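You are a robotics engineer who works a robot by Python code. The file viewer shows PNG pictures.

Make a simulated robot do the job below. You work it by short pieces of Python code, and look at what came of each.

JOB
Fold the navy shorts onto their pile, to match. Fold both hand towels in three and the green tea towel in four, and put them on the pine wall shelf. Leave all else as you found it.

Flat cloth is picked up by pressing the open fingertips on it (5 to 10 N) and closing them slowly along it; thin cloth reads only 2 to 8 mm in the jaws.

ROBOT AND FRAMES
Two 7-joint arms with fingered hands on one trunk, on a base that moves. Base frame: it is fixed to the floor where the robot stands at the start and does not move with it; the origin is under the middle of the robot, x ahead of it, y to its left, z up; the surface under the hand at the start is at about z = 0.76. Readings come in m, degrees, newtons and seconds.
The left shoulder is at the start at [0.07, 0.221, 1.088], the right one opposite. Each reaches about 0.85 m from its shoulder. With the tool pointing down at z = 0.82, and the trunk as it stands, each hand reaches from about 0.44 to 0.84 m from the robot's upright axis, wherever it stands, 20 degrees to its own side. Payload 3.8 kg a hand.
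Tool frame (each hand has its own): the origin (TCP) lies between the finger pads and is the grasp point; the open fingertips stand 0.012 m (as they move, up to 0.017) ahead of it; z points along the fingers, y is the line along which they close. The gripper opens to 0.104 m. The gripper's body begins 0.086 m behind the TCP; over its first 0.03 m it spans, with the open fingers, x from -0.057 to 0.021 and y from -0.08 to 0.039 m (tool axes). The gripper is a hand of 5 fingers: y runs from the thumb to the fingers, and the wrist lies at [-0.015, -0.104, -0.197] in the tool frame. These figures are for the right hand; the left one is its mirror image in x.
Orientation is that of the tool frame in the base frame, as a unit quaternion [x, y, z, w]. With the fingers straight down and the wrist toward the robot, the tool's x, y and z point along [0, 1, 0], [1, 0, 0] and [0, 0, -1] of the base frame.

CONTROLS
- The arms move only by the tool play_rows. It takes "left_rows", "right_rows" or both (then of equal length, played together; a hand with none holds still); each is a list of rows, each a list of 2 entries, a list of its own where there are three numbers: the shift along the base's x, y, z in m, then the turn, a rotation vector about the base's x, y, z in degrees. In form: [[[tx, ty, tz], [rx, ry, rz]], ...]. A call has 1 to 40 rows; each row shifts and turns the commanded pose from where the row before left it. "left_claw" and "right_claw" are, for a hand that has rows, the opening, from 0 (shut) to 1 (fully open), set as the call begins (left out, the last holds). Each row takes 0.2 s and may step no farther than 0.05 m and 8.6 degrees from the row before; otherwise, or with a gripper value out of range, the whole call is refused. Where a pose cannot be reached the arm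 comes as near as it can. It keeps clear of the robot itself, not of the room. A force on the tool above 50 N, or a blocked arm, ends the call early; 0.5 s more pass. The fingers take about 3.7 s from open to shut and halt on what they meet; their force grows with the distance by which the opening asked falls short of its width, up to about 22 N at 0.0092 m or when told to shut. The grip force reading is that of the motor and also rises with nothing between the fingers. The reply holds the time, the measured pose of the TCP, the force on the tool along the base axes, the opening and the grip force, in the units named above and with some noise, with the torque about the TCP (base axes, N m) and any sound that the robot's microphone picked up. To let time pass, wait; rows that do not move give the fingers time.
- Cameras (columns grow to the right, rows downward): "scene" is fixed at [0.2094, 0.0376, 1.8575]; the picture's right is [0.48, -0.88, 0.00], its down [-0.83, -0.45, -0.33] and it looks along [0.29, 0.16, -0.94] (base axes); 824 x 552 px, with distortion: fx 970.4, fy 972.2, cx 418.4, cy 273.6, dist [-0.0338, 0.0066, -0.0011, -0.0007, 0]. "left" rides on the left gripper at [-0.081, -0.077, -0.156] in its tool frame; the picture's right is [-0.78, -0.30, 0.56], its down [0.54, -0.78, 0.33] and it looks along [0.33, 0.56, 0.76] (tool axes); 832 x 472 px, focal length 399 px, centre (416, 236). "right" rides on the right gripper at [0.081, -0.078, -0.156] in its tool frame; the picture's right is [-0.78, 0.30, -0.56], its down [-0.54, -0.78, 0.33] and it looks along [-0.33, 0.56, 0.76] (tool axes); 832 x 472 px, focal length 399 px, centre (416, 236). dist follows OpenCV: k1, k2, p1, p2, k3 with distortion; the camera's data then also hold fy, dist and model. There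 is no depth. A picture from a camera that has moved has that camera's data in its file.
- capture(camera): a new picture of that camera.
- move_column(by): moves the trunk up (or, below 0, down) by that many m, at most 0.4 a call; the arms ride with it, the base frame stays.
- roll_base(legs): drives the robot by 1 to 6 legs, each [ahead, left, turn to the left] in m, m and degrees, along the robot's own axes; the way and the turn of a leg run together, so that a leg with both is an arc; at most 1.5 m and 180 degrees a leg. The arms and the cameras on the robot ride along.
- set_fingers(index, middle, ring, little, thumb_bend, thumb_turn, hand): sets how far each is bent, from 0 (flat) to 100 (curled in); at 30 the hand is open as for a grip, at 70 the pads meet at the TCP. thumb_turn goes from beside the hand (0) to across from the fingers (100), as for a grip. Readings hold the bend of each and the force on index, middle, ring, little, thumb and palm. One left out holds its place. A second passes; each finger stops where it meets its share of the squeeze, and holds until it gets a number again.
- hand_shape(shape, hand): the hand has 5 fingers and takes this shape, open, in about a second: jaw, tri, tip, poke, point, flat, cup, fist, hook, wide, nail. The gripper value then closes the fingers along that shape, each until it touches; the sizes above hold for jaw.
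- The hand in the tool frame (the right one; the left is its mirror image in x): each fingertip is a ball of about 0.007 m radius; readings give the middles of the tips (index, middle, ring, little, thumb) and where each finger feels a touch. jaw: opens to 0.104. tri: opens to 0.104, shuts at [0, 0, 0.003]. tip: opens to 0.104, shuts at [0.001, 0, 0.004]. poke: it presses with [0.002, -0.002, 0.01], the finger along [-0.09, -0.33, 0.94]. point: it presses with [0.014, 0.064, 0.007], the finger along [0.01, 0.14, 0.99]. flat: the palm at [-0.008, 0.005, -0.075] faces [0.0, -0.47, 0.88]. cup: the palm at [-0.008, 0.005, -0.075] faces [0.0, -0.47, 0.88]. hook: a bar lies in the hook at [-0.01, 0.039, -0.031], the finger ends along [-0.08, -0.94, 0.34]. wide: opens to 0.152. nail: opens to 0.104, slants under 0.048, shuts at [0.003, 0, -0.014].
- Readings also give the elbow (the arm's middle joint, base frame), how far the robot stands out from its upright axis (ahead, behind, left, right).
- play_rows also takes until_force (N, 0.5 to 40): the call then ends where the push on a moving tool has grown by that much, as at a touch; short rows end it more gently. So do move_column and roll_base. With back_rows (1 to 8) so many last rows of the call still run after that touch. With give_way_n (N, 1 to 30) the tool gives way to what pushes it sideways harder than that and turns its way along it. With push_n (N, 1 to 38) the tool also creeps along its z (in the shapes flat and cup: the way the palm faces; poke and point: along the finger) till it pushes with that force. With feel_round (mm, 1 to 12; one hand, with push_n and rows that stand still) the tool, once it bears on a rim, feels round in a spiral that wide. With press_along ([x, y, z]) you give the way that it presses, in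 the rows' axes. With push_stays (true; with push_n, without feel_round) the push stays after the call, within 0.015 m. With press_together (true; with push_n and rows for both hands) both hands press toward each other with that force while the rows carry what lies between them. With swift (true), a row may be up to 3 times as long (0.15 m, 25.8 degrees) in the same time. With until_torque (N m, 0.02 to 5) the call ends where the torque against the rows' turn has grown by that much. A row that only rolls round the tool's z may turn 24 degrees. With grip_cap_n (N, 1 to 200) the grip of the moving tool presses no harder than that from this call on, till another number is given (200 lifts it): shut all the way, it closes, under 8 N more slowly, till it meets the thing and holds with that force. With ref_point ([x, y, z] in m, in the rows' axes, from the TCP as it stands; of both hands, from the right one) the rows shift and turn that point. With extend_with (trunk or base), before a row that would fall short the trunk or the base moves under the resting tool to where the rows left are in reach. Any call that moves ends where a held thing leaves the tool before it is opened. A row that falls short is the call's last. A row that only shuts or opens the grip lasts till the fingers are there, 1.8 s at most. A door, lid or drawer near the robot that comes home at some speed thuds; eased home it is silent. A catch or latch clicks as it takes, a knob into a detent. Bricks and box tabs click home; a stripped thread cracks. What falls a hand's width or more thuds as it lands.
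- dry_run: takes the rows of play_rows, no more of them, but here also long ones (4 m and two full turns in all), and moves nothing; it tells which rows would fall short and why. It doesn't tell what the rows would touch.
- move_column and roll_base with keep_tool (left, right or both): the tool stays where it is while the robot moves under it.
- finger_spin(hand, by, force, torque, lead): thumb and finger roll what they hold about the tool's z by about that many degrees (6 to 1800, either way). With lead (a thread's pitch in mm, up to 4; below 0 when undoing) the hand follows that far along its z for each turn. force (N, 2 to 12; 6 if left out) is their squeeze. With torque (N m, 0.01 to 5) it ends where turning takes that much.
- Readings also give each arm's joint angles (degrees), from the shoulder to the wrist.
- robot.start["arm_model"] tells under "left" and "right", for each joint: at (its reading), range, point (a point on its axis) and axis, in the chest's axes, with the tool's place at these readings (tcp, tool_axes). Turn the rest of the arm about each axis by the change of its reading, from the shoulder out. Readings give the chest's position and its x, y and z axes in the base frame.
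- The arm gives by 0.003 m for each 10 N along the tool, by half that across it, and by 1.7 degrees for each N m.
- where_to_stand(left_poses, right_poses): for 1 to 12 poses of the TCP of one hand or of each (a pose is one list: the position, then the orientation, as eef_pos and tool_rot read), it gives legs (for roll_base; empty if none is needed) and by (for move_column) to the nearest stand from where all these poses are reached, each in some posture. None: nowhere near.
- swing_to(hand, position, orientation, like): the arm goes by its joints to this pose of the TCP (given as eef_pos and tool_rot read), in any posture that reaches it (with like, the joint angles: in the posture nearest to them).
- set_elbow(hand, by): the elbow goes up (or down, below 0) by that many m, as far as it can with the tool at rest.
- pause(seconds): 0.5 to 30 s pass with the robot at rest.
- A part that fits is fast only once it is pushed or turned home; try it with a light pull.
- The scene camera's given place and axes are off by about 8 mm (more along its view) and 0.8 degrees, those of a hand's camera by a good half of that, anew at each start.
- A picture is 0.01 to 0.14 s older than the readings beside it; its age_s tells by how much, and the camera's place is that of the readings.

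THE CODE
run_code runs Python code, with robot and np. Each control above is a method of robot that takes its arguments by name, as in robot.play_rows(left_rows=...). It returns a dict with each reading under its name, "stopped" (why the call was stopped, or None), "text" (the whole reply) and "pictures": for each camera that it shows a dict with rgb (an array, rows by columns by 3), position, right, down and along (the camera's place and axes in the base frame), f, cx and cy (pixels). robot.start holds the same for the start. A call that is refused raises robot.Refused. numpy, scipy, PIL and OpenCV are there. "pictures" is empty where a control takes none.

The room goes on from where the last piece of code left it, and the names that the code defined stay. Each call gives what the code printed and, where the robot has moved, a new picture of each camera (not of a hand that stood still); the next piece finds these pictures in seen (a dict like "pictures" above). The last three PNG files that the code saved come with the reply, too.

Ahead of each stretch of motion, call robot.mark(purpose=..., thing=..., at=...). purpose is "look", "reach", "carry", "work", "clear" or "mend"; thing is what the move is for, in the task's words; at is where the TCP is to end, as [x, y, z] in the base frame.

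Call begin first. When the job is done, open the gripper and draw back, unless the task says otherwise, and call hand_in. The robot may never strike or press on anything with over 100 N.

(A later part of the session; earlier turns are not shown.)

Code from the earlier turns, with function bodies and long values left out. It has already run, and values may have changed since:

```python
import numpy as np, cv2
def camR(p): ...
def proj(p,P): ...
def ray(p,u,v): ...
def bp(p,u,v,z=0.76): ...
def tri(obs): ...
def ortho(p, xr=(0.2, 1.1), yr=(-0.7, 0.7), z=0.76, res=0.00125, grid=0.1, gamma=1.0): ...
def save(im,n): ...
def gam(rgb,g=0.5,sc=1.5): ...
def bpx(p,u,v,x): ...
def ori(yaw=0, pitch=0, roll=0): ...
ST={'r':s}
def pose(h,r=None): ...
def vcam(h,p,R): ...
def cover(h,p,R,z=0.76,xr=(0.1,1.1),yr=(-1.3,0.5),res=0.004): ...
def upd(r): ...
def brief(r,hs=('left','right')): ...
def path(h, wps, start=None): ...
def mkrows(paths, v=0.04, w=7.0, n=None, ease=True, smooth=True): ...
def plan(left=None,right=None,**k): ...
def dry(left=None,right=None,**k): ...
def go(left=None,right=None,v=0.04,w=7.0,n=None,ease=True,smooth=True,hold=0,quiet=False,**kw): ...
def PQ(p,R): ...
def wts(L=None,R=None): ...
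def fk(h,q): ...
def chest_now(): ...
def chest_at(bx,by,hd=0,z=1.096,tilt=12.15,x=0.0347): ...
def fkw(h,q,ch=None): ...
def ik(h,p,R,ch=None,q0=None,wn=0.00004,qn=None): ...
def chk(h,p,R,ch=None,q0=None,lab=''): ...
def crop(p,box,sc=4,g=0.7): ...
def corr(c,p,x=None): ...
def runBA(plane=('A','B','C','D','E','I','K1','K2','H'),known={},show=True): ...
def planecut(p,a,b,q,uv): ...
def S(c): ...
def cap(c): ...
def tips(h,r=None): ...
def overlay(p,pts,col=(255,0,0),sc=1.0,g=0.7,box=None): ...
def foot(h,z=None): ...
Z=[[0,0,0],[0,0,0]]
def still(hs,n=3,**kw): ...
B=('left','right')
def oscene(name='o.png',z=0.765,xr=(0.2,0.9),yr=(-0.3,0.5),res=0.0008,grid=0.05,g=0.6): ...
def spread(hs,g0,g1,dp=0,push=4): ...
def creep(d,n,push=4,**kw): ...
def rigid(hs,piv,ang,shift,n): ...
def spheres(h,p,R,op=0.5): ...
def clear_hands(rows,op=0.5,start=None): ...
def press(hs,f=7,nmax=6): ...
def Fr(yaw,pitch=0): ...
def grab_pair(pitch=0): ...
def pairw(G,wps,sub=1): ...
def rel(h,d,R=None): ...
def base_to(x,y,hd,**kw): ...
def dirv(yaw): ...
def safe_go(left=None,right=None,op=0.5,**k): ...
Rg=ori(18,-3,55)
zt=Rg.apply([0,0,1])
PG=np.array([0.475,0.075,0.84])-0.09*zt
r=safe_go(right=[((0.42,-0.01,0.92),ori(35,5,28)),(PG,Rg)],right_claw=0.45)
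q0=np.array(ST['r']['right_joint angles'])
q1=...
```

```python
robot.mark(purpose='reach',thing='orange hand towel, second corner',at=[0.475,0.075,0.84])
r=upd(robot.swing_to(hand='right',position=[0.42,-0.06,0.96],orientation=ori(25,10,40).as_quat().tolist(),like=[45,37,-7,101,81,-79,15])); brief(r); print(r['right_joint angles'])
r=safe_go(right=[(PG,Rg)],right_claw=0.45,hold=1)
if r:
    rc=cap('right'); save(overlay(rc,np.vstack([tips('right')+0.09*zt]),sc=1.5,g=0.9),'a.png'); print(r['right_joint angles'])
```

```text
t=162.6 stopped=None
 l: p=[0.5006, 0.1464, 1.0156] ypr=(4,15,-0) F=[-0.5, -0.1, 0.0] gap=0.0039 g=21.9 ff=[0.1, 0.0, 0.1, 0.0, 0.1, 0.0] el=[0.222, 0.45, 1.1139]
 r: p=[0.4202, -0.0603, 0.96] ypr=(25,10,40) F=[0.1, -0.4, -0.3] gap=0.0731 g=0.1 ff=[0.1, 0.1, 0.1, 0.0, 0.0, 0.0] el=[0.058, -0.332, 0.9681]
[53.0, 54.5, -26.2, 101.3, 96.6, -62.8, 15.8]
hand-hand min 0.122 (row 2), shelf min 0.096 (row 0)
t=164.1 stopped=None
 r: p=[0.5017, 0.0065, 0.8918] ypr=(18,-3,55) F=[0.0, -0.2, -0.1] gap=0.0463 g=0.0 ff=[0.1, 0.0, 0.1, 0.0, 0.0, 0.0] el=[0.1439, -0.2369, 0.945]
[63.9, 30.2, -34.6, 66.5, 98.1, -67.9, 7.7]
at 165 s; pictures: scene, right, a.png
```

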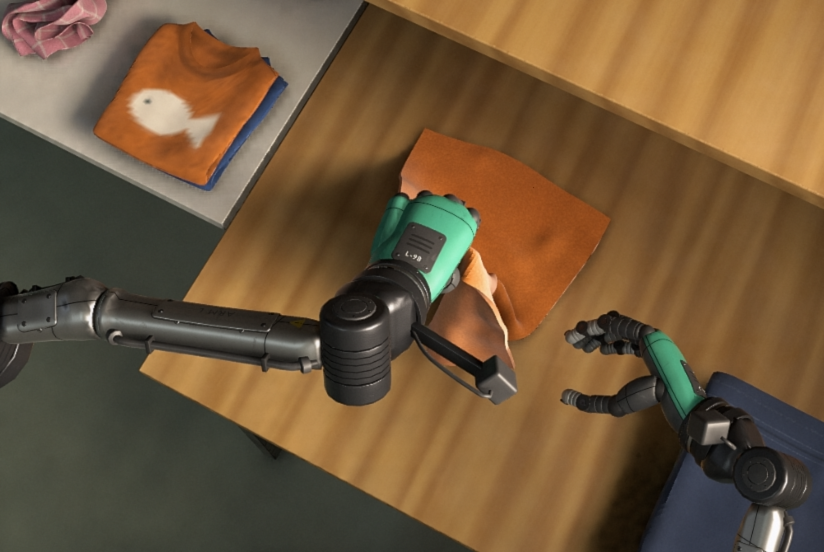

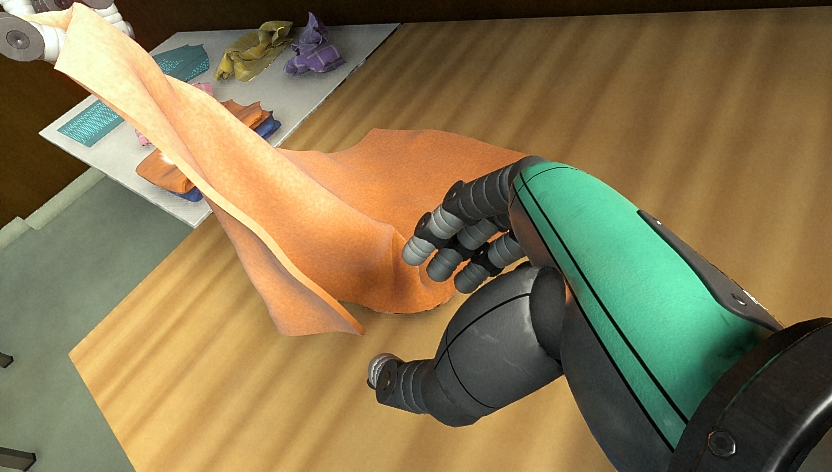

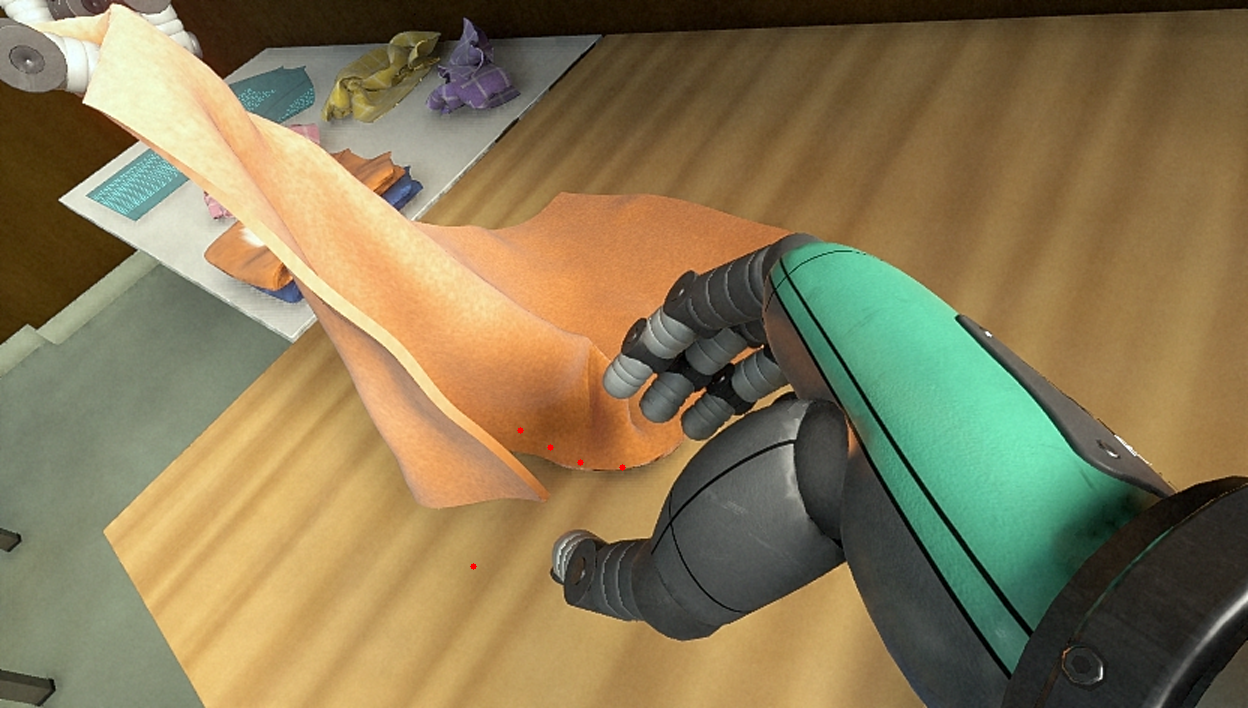

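```python
sc=cap('scene'); rc=cap('right'); lc=cap('left')
print(tri([(rc,365,334),(lc,726,404)])); print(tri([(rc,365,334),(sc,513.5,366)]))
a=overlay(sc,np.vstack([tips('right'),tips('left')]),sc=4,box=(420,230,680,430)); b=overlay(lc,tips('right'),sc=2,box=(500,72,832,472))
save(np.hstack([a,b]),'a.png')
```

```text
(array([0.47855623, 0.05046646, 0.84627506]), [array([-1.5,  4.3]), array([-3.9, -4.2])])
(array([0.48366998, 0.0605358 , 0.83459423]), [array([ 0.7, -2.2]), array([-0.3,  1.3])])
at 165 s; pictures: a.png
```

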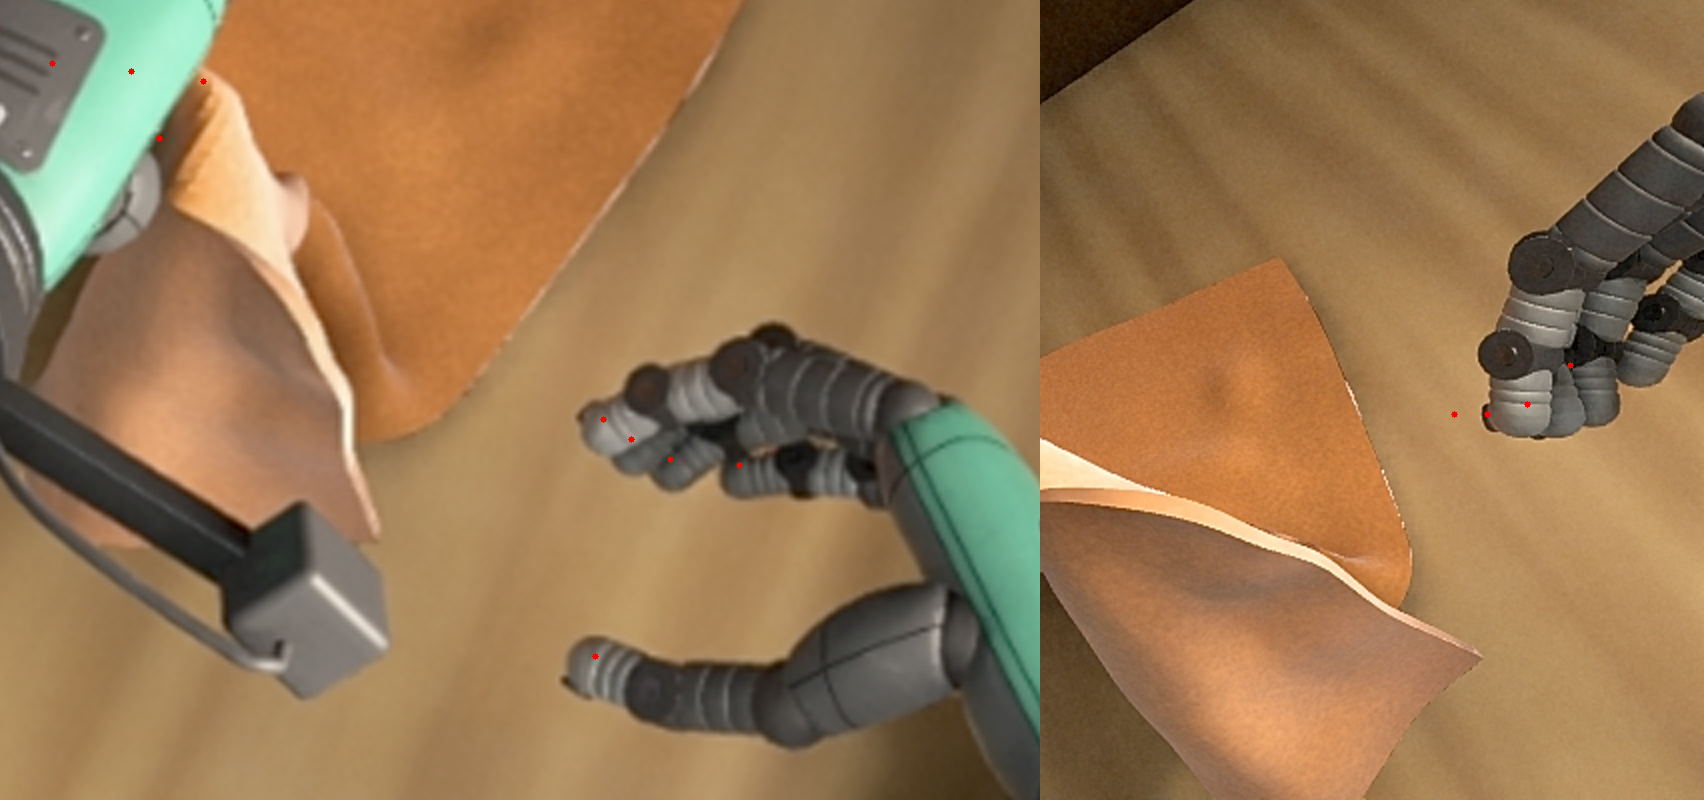

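```python
TG=np.array([0.484,0.0605,0.835])+0.025*zt+0.026*Rg.apply([1,0,0]); print(TG)
r=safe_go(right=[(TG-0.04*zt,Rg),(TG,Rg)],v=0.025)
save(gam(cap('right')['rgb'],0.9,1),'a.png')
r=still(['right'],5,right_claw=0); 
r=still(['right'],2); print(r['right_fingertips'])
```

```text
[0.47182765 0.09372858 0.84197819]
hand-hand min 0.104 (row 3), shelf min 0.096 (row 0)
t=166.3 stopped=None
 r: p=[0.4716, 0.094, 0.8416] ypr=(18,-3,55) F=[0.2, -0.4, 0.0] gap=0.0465 g=0.0 ff=[0.1, 0.0, 0.1, 0.0, 0.0, 0.1] el=[0.1298, -0.22, 0.9112]
t=169.5 stopped=None
 r: p=[0.4718, 0.0935, 0.8419] ypr=(18,-3,55) F=[0.1, -0.3, 0.3] gap=0.0 g=22.3 ff=[0.0, 0.0, 0.0, 0.0, 0.1, 0.0] el=[0.1301, -0.22, 0.9119]
t=170.0 stopped=None
 r: p=[0.4718, 0.0935, 0.8418] ypr=(18,-3,55) F=[0.4, -0.5, 0.2] gap=0.0 g=21.6 ff=[0.0, 0.0, 0.0, 0.0, 0.0, 0.0] el=[0.1301, -0.22, 0.9119]
[[0.0063, 0.0043, 0.0048], [-0.0128, 0.0029, 0.004], [-0.0274, 0.0001, 0.0015], [-0.0436, 0.002, -0.0123], [-0.002, -0.0078, 0.0034]]
at 170 s; pictures: scene, right, a.png
```

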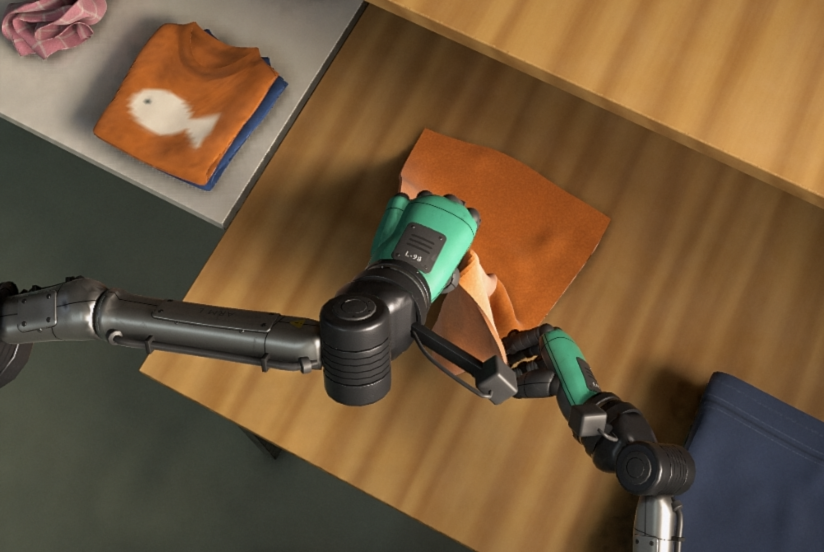

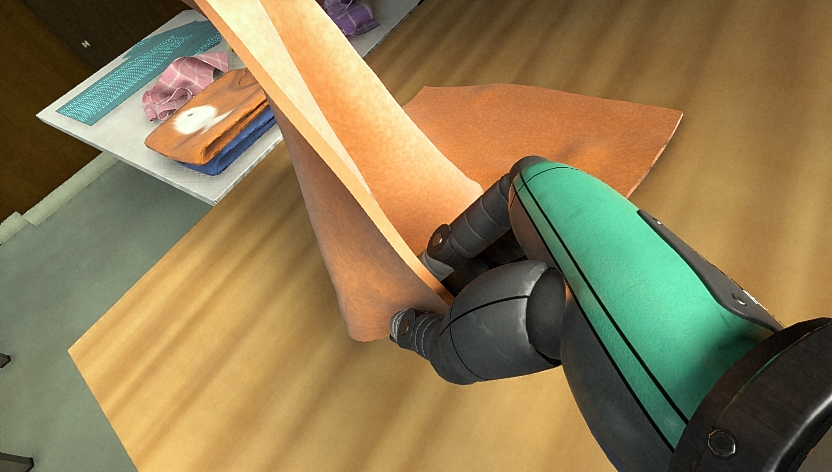

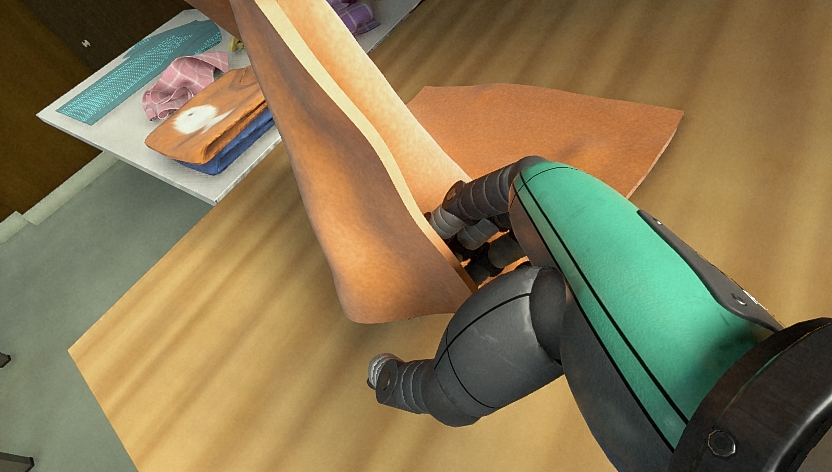

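```python
robot.mark(purpose='work',thing='orange hand towel: lay it flat',at=[0.385,0.064,0.87])
Lw=[((0.495,0.252,0.96),ori(-12,12)),((0.44,0.255,0.875),ori(-15,15))]
Rw=[((0.445,0.064,0.945),ori(12,15,8)),((0.385,0.064,0.872),ori(10,30,0))]
r=safe_go(Lw,Rw,op=0,v=0.025,w=6)
p=oscene(z=0.765,xr=(0.25,0.85),yr=(-0.1,0.45),res=0.0006,g=0.7)
```

```text
hand-hand min 0.050 (row 8), shelf min 0.103 (row 0)
t=173.3 stopped=None
 l: p=[0.4395, 0.2544, 0.8752] ypr=(-15,15,-0) F=[-0.8, -1.0, 0.0] gap=0.0036 g=21.8 ff=[0.0, 0.1, 0.1, 0.0, 0.0, 0.0] el=[0.1172, 0.584, 1.053]
 r: p=[0.3847, 0.0644, 0.872] ypr=(10,30,-0) F=[0.5, 0.4, -0.3] gap=0.0 g=22.1 ff=[0.0, 0.1, 0.0, 0.0, 0.1, 0.0] el=[0.0899, -0.2891, 0.9359]
at 173 s; pictures: scene, right, left, o.png
```

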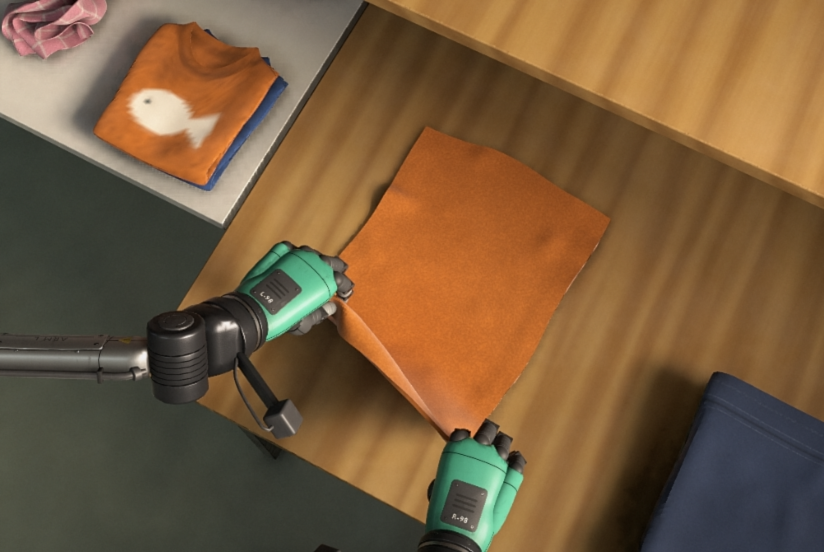

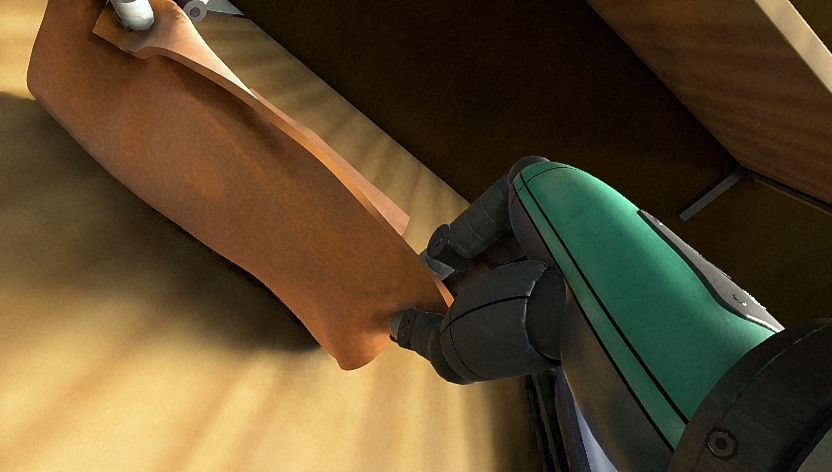

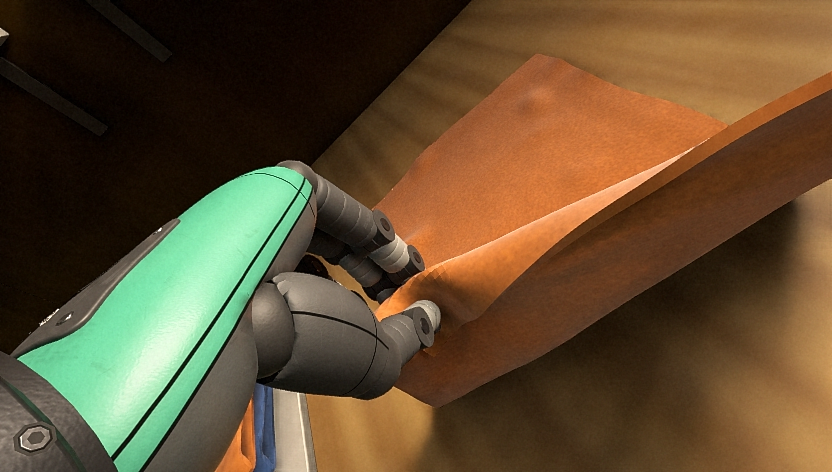

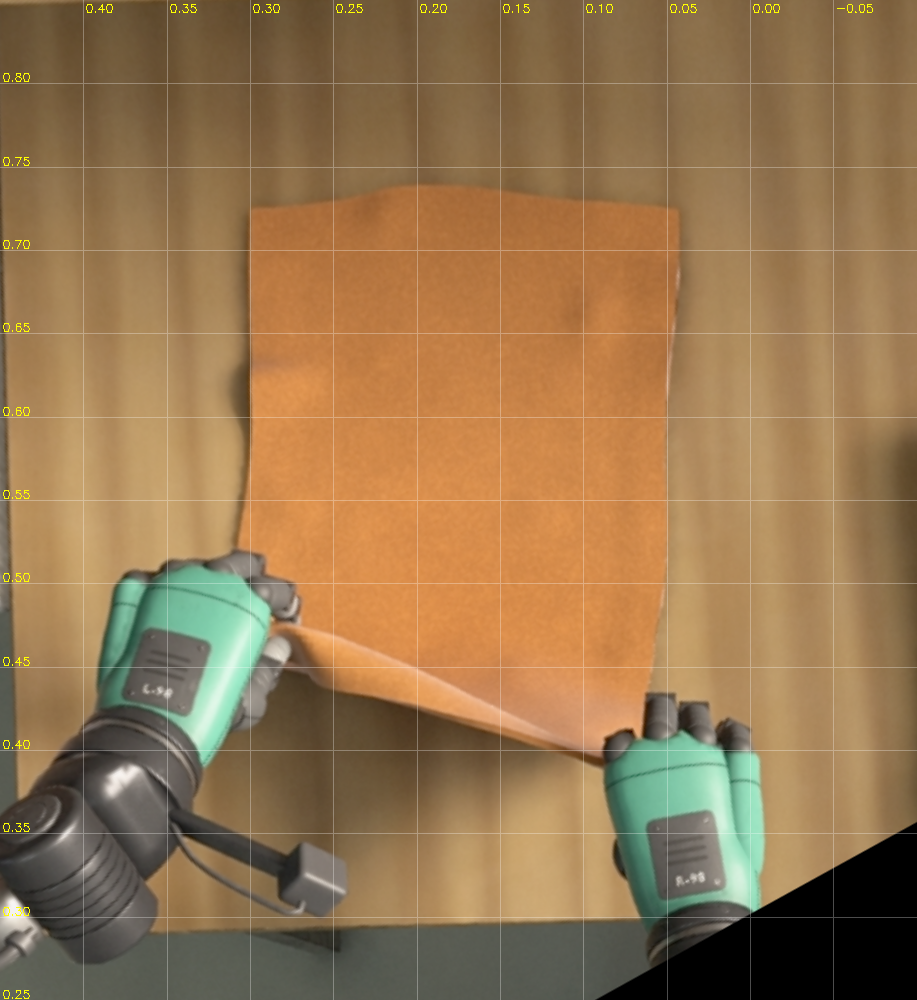

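```python
robot.mark(purpose='work',thing='orange hand towel: lay it flat',at=[0.295,0.075,0.79])
Lw=[((0.39,0.26,0.835),ori(-14,10)),((0.355,0.263,0.792),ori(-14,5))]
Rw=[((0.335,0.068,0.835),ori(10,36,0)),((0.298,0.072,0.792),ori(10,40,0))]
r=safe_go(Lw,Rw,op=0,v=0.022,w=6)
p=oscene(z=0.765,xr=(0.2,0.8),yr=(-0.1,0.45),res=0.0006,g=0.7)
```

```text
hand-hand min 0.068 (row 0), shelf min 0.246 (row 0)
t=175.3 stopped=None
 l: p=[0.3547, 0.2635, 0.7919] ypr=(-14,5,-0) F=[-0.6, -1.1, 1.2] gap=0.0036 g=21.5 ff=[0.1, 0.0, 0.1, 0.0, 0.0, 0.0] el=[0.0938, 0.5961, 1.038]
 r: p=[0.2982, 0.0723, 0.792] ypr=(10,40,-0) F=[1.2, 0.5, -0.3] gap=0.0 g=22.0 ff=[0.0, 0.0, 0.1, 0.1, 0.1, 0.0] el=[0.0262, -0.299, 0.8988]
at 175 s; pictures: scene, right, left, o.png
```

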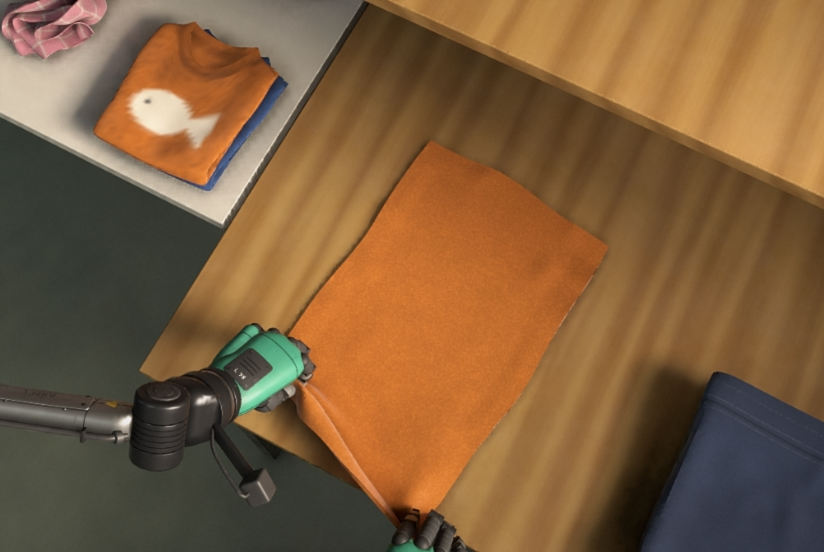

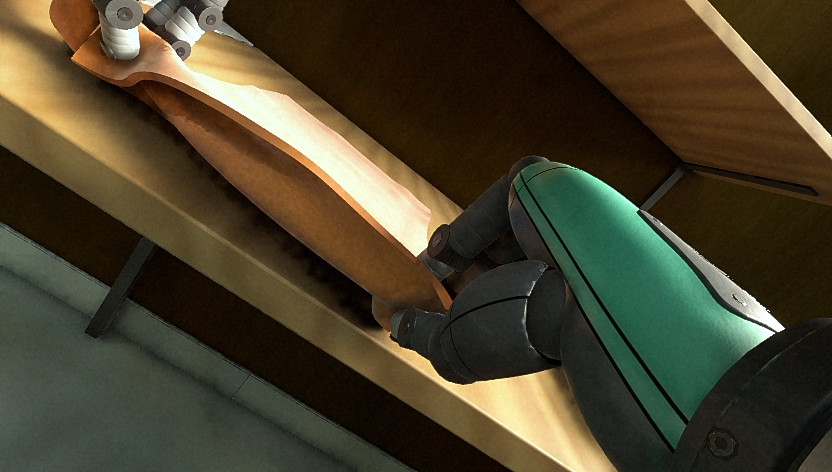

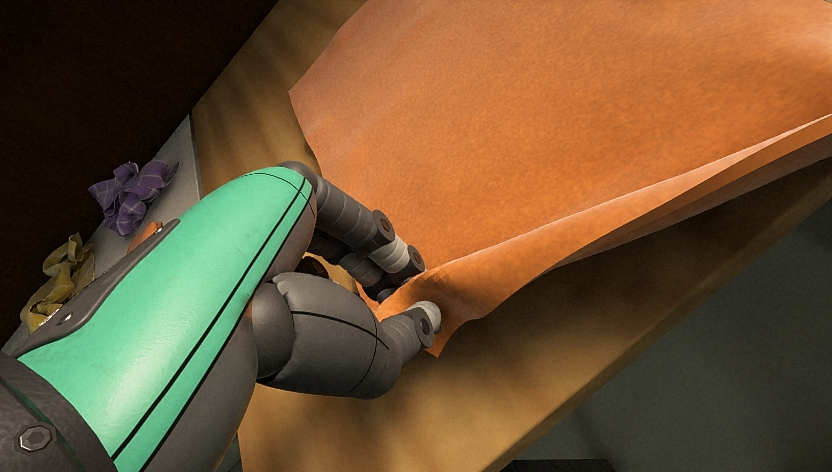

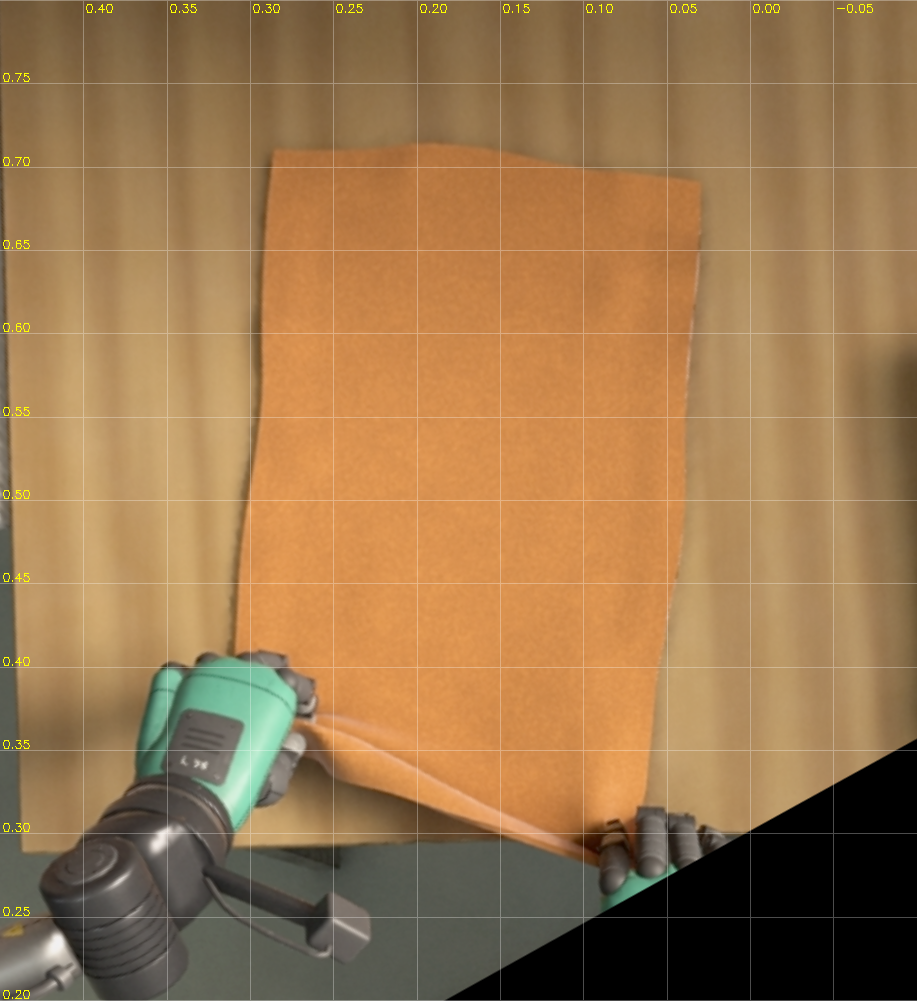

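```python
robot.mark(purpose='clear',thing='orange hand towel',at=[0.29,0.05,0.88])
r=go([rel('left',(-0.012,0.003,-0.004))],[rel('right',(-0.004,0,0.004))],n=8,ease=False,left_claw=0.7,right_claw=0.35)
r=go([rel('left',(-0.005,0.003,0.045)),((0.38,0.33,0.89),ori(-14,5))],[rel('right',(-0.04,-0.005,0.02)),((0.30,0.0,0.89),ori(10,15))],v=0.03,right_claw=0.7)
p=oscene(z=0.765,xr=(0.2,0.8),yr=(-0.1,0.45),res=0.0006,g=0.7)
```

```text
t=177.4 stopped=None
 l: p=[0.3432, 0.267, 0.7874] ypr=(-14,5,0) F=[-0.4, 0.5, 0.5] gap=0.0731 g=0.1 ff=[0.0, 0.1, 0.0, 0.0, 0.0, 0.0] el=[0.086, 0.6, 1.0383]
 r: p=[0.2945, 0.0724, 0.7953] ypr=(10,40,-0) F=[0.1, -0.8, -0.5] gap=0.0369 g=0.1 ff=[0.0, 0.1, 0.0, 0.1, 0.0, 0.0] el=[0.0249, -0.3, 0.8991]
t=178.6 stopped=None
 l: p=[0.3397, 0.2745, 0.8474] ypr=(-14,5,0) F=[-0.5, 0.0, 0.1] gap=0.0731 g=0.0 ff=[0.0, 0.0, 0.1, 0.1, 0.0, 0.0] el=[0.0742, 0.6102, 1.0582]
 r: p=[0.2557, 0.0678, 0.8152] ypr=(10,39,-0) F=[-0.2, -0.3, -0.3] gap=0.0718 g=0.1 ff=[0.1, 0.0, 0.0, 0.1, 0.1, 0.1] el=[0.0129, -0.3091, 0.9029]
at 179 s; pictures: scene, right, left, o.png
```

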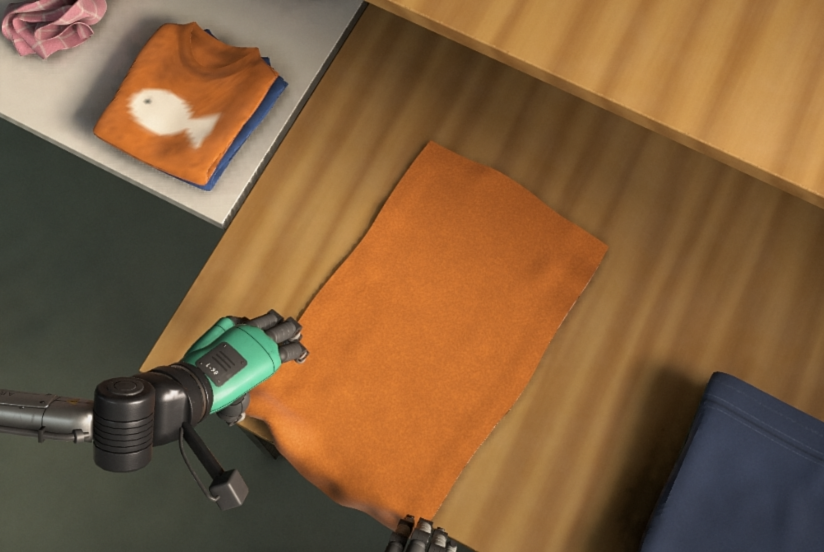

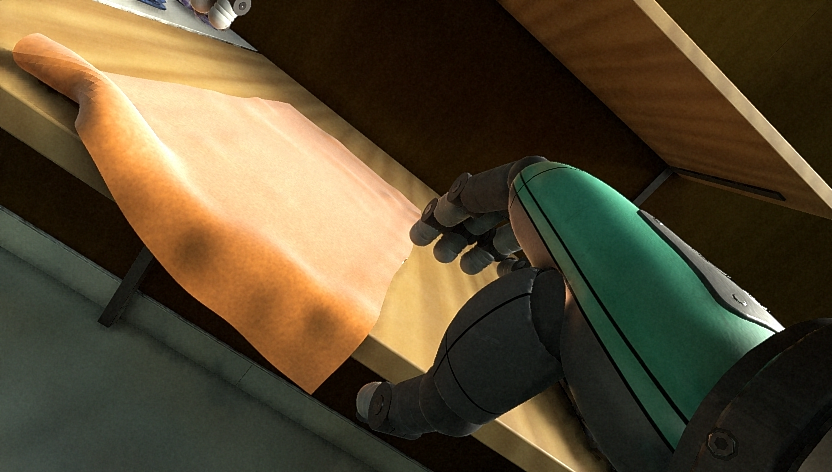

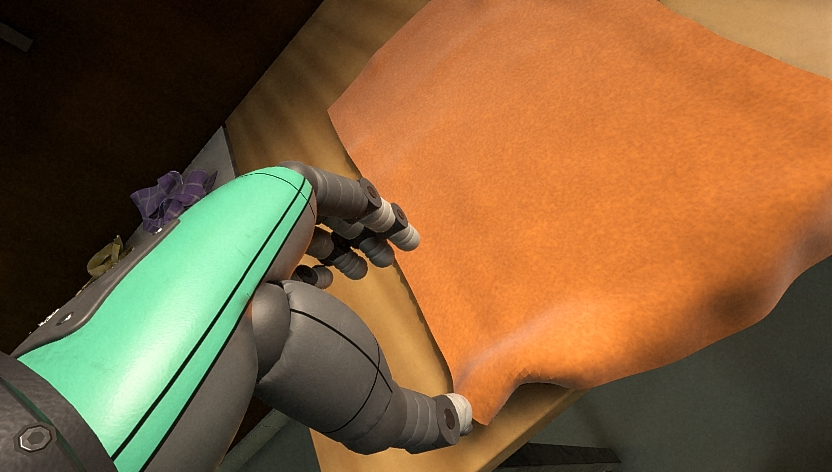

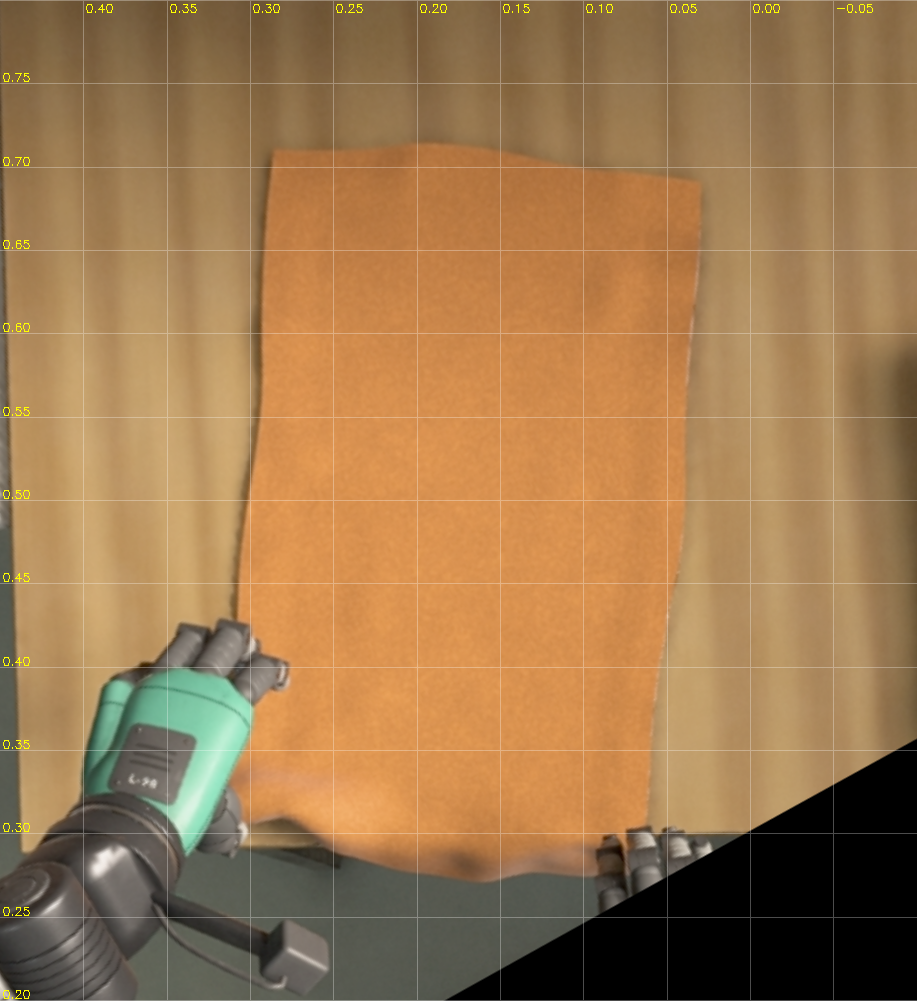

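```python
print([l for l in r['text'].split('\n') if 'short' in l or 'joint' in l])
_brief0=brief
def brief(r,hs=('left','right')):
    _brief0(r,hs)
    for l in r.get('text','').split('\n'):
        if any(k in l for k in('short','sound','heard','left the')): print('  !!',l[:250])
def line_pinch(mid,yaw,d,z,toe=3,roll=4,dzr=0.004):
    v=dirv(yaw+90); M=np.r_[mid,z]
    return (M+v*d/2,ori(yaw-toe,0.5,-roll)),(M-v*d/2+[0,0,dzr],ori(yaw+toe,0.5,roll))
PL,PR=line_pinch((0.565,0.166),-4,0.21,0.779)
robot.mark(purpose='reach',thing='orange hand towel, far third',at=PR[0].round(3).tolist())
up=np.array([0,0,0.05])
r=safe_go([((0.42,0.26,0.86),ori(-9,3,-2))],[((0.36,0.05,0.87),ori(3,12,2))],op=0.7)
r=base_to(-0.04,0.165,-3)
r=safe_go([(PL[0]+up*0.7,PL[1]),PL],[(PR[0]+up*0.7,PR[1]),PR],op=0.7,left_claw=0.7,right_claw=0.7)
print(r['left_joint angles'],r['right_joint angles'])
```

```text
['left_joint angles: [86.6, 72.0, -84.9, 137.2, 42.9, -64.2, 63.0]', 'right_joint angles: [37.7, 51.3, -83.3, 143.9, -44.1, -76.8, 81.9]', 'right hand out of reach, approached as far as the arm can: row 3 (row 3: joint 4 at its end (1 is at the shoulder); short by 0.014 m and 4.0 degrees)', "left joints allow a turn about the tool's z of: [220.0, -110.0]", "right joints allow a turn about the tool's z of: [100.0, 0.0]"]
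hand-hand min 0.049 (row 4), shelf min 0.247 (row 4)
NOT MOVED: right hand would fall short: row 1 (row 1: joint 4 at its end (1 is at the shoulder); short by 0.008 m and 2.0 degrees; another posture of the arm reaches the last pose; with extend_with the robot looks for a place from which the rows are in reach)
t=180.9 stopped=None
 l: p=[0.4302, 0.303, 0.8478] ypr=(-15,5,0) F=[-0.1, 0.0, 0.1] gap=0.0731 g=0.1 ff=[0.0, 0.0, 0.0, 0.0, 0.0, 0.1] el=[0.169, 0.6409, 1.0581]
 r: p=[0.3443, 0.0982, 0.8154] ypr=(9,39,-0) F=[0.0, -0.5, -0.5] gap=0.072 g=0.2 ff=[0.0, 0.0, 0.1, 0.0, 0.0, 0.0] el=[0.0988, -0.2762, 0.9029]
base [-0.0435, 0.1643, -3.0] [0.53, 0.36, 0.56, 0.48]
hand-hand min 0.019 (row 9), shelf min 0.148 (row 6)
t=183.4 stopped=None
 l: p=[0.5732, 0.2713, 0.779] ypr=(-7,0,-4) F=[-0.6, -0.2, 0.2] gap=0.0733 g=0.0 ff=[0.1, 0.0, 0.1, 0.0, 0.0, 0.0] el=[0.261, 0.561, 1.0209]
 r: p=[0.558, 0.0614, 0.783] ypr=(-1,0,4) F=[0.1, -0.7, -0.1] gap=0.072 g=0.0 ff=[0.0, 0.0, 0.0, 0.1, 0.0, 0.0] el=[0.2299, -0.206, 0.944]
[84.3, 46.9, -85.7, 98.4, 47.4, -57.4, 59.4] [66.1, 32.0, -62.6, 96.5, 32.4, -73.5, 56.4]
at 183 s; pictures: scene, right, left
```

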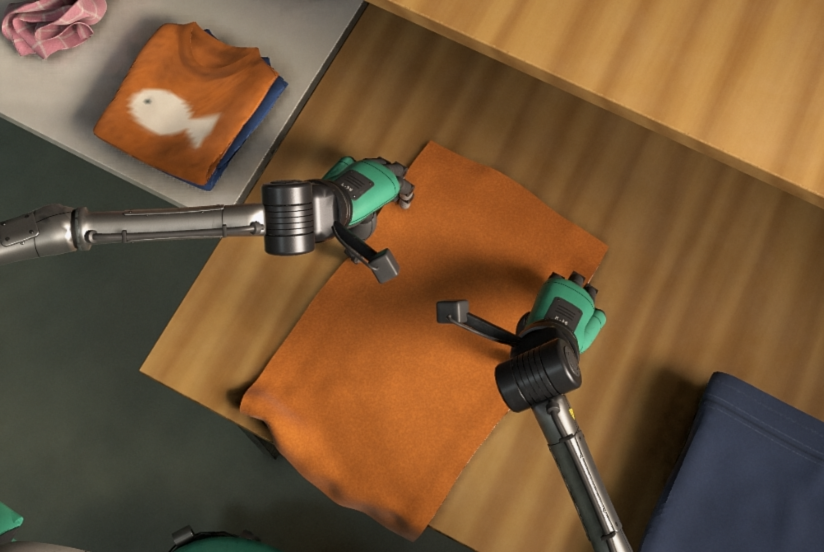

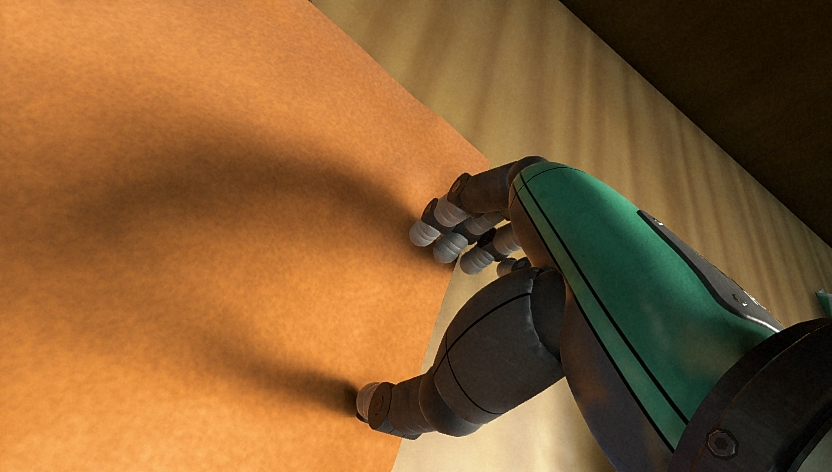

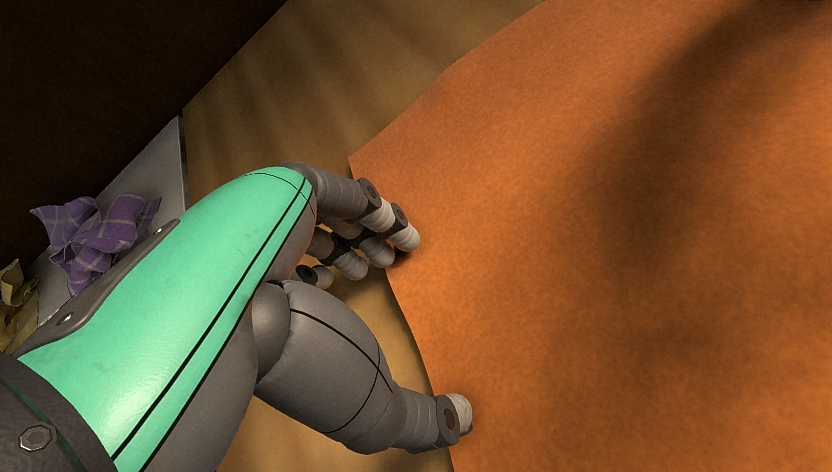

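```python
def safe_go(left=None,right=None,op=0.5,**k):
    pk={a:k[a] for a in('v','w','n','ease','smooth') if a in k}
    rows=plan(left,right,**pk); clear_hands(rows,op)
    d=robot.dry_run(**{a:b[:40] for a,b in rows.items()})
    if 'every row' not in d['text']: raise RuntimeError('NOT MOVED: '+d['text'].split('\n')[0])
    return go(left,right,**k)
def pinch(hs,f=7):
    press(hs,f); kw={h+'_claw':0 for h in hs}
    r=upd(robot.play_rows(**{h+'_rows':[Z]*8 for h in hs},push_n=f,**kw))
    for i in range(3):
        g=[r[h+'_finger_gap'] for h in hs]
        if max(g)<0.007: break
        r=upd(robot.play_rows(**{h+'_rows':[Z]*3 for h in hs},push_n=f,**kw))
        if max(abs(a-r[h+'_finger_gap']) for a,h in zip(g,hs))<0.001: break
    brief(r,hs); return r
robot.mark(purpose='work',thing='orange hand towel: pinch the first fold',at=[0.558,0.061,0.778])
r=pinch(B,7)
```

```text
t=184.8 stopped=None
 l: p=[0.5728, 0.2708, 0.774] ypr=(-7,1,-4) F=[0.1, 1.2, 7.6] gap=0.071 g=0.1 ff=[0.1, 0.0, 0.0, 0.0, 0.1, 0.1] el=[0.2611, 0.5611, 1.0179]
 r: p=[0.5586, 0.0618, 0.779] ypr=(-1,1,4) F=[-0.5, -1.3, 6.2] gap=0.072 g=0.1 ff=[0.0, 0.0, 0.0, 0.0, 0.0, 0.1] el=[0.2291, -0.2051, 0.9411]
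t=190.2 stopped=None
 l: p=[0.5726, 0.2693, 0.7747] ypr=(-7,1,-4) F=[-0.8, -1.4, 7.1] gap=0.0 g=21.8 ff=[0.1, 0.0, 0.0, 0.0, 0.2, 0.1] el=[0.261, 0.5599, 1.018]
 r: p=[0.558, 0.0621, 0.7795] ypr=(-1,1,4) F=[0.9, 0.8, 7.2] gap=0.0018 g=22.1 ff=[0.0, 0.0, 0.1, 0.0, 0.0, 0.1] el=[0.2291, -0.2051, 0.9411]
at 190 s; pictures: scene, right, left
```

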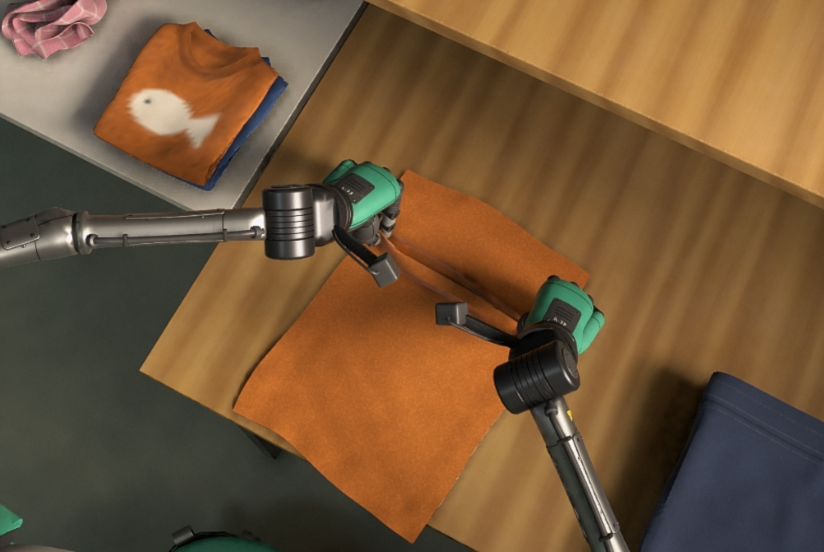

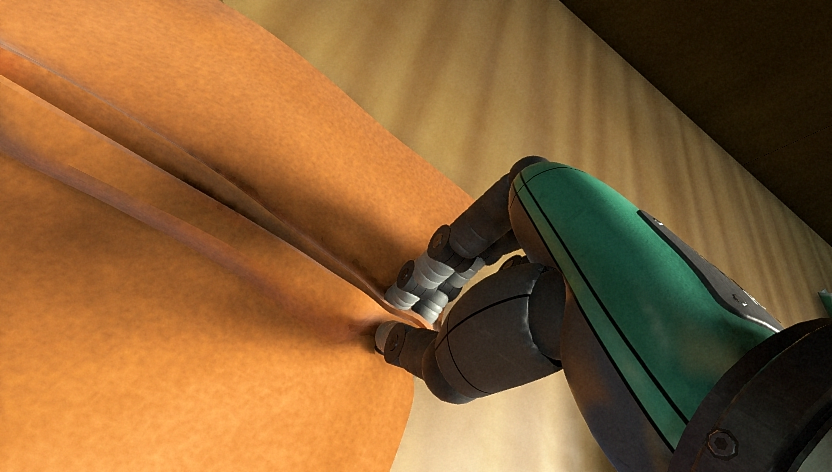

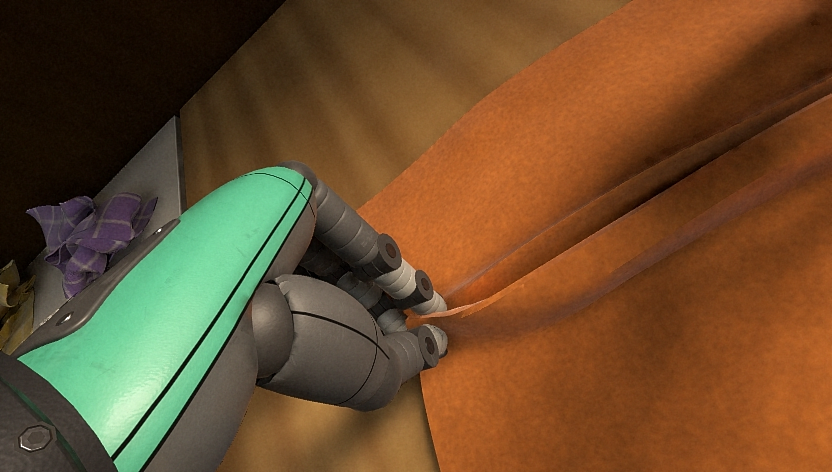

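```python
G=grab_pair()
robot.mark(purpose='work',thing='orange hand towel: tuck the far third under',at=[0.505,0.066,0.89])
Lw,Rw=pairw(G,[((0.55,0.167,0.82),-4,0),((0.515,0.169,0.888),-4,-15)])
r=safe_go(Lw,Rw,op=0,v=0.022)
```

```text
pair [0.565 0.166 0.777] -4.0 0.2078
hand-hand min 0.016 (row 4), shelf min 0.104 (row 6)
t=192.2 stopped=None
 l: p=[0.5212, 0.2739, 0.8818] ypr=(-6,-14,-5) F=[-0.2, -0.1, 0.0] gap=0.0 g=21.9 ff=[0.0, 0.1, 0.0, 0.0, 0.0, 0.0] el=[0.2661, 0.566, 1.064]
 r: p=[0.5083, 0.0655, 0.885] ypr=(-2,-14,5) F=[0.4, -0.4, -0.5] gap=0.0 g=21.9 ff=[0.0, 0.0, 0.0, 0.1, 0.1, 0.1] el=[0.2551, -0.1979, 0.9801]
at 192 s; pictures: scene, right, left
```

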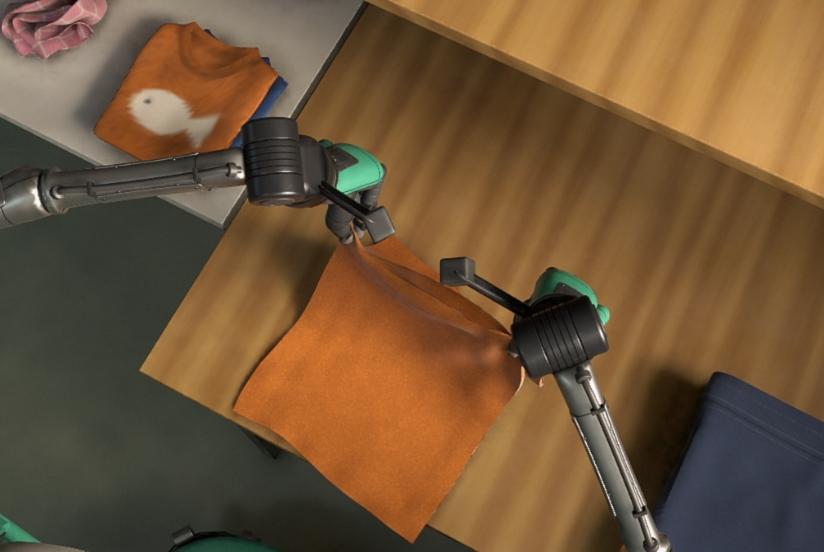

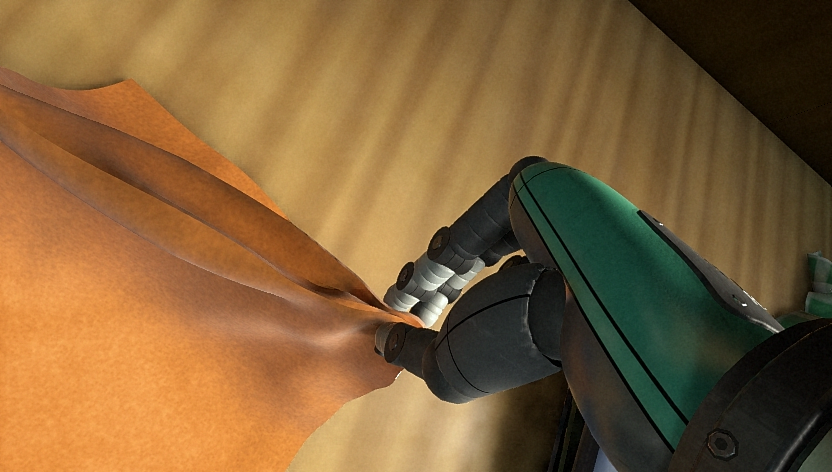

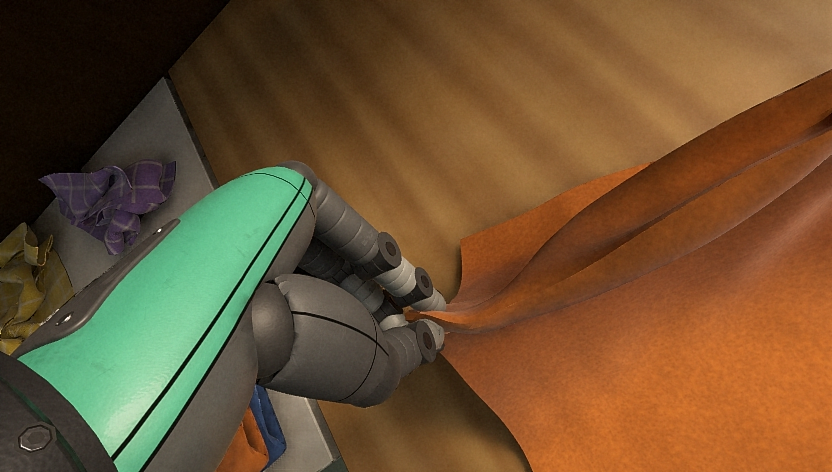

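```python
sc=cap('scene'); rc=cap('right'); lc=cap('left')
print(tri([(rc,130,79),(lc,461,238)]))
print(tri([(rc,130,79),(sc,392,233)]))
for z in (0.765,0.785): print(bp(rc,130,79,z).round(3),bp(lc,461,238,z).round(3))
save(crop(sc,(300,180,620,420),4,0.7),'a.png')
```

```text
(array([0.56067491, 0.24576658, 0.81114641]), [array([ 2.8, -4.4]), array([2.7, 3.5])])
(array([0.57511113, 0.26532572, 0.76716256]), [array([ 2. , -3.2]), array([-1. ,  1.8])])
[0.573 0.266 0.765] [0.579 0.253 0.765]
[0.566 0.257 0.785] [0.572 0.25  0.785]
at 193 s; pictures: a.png
```

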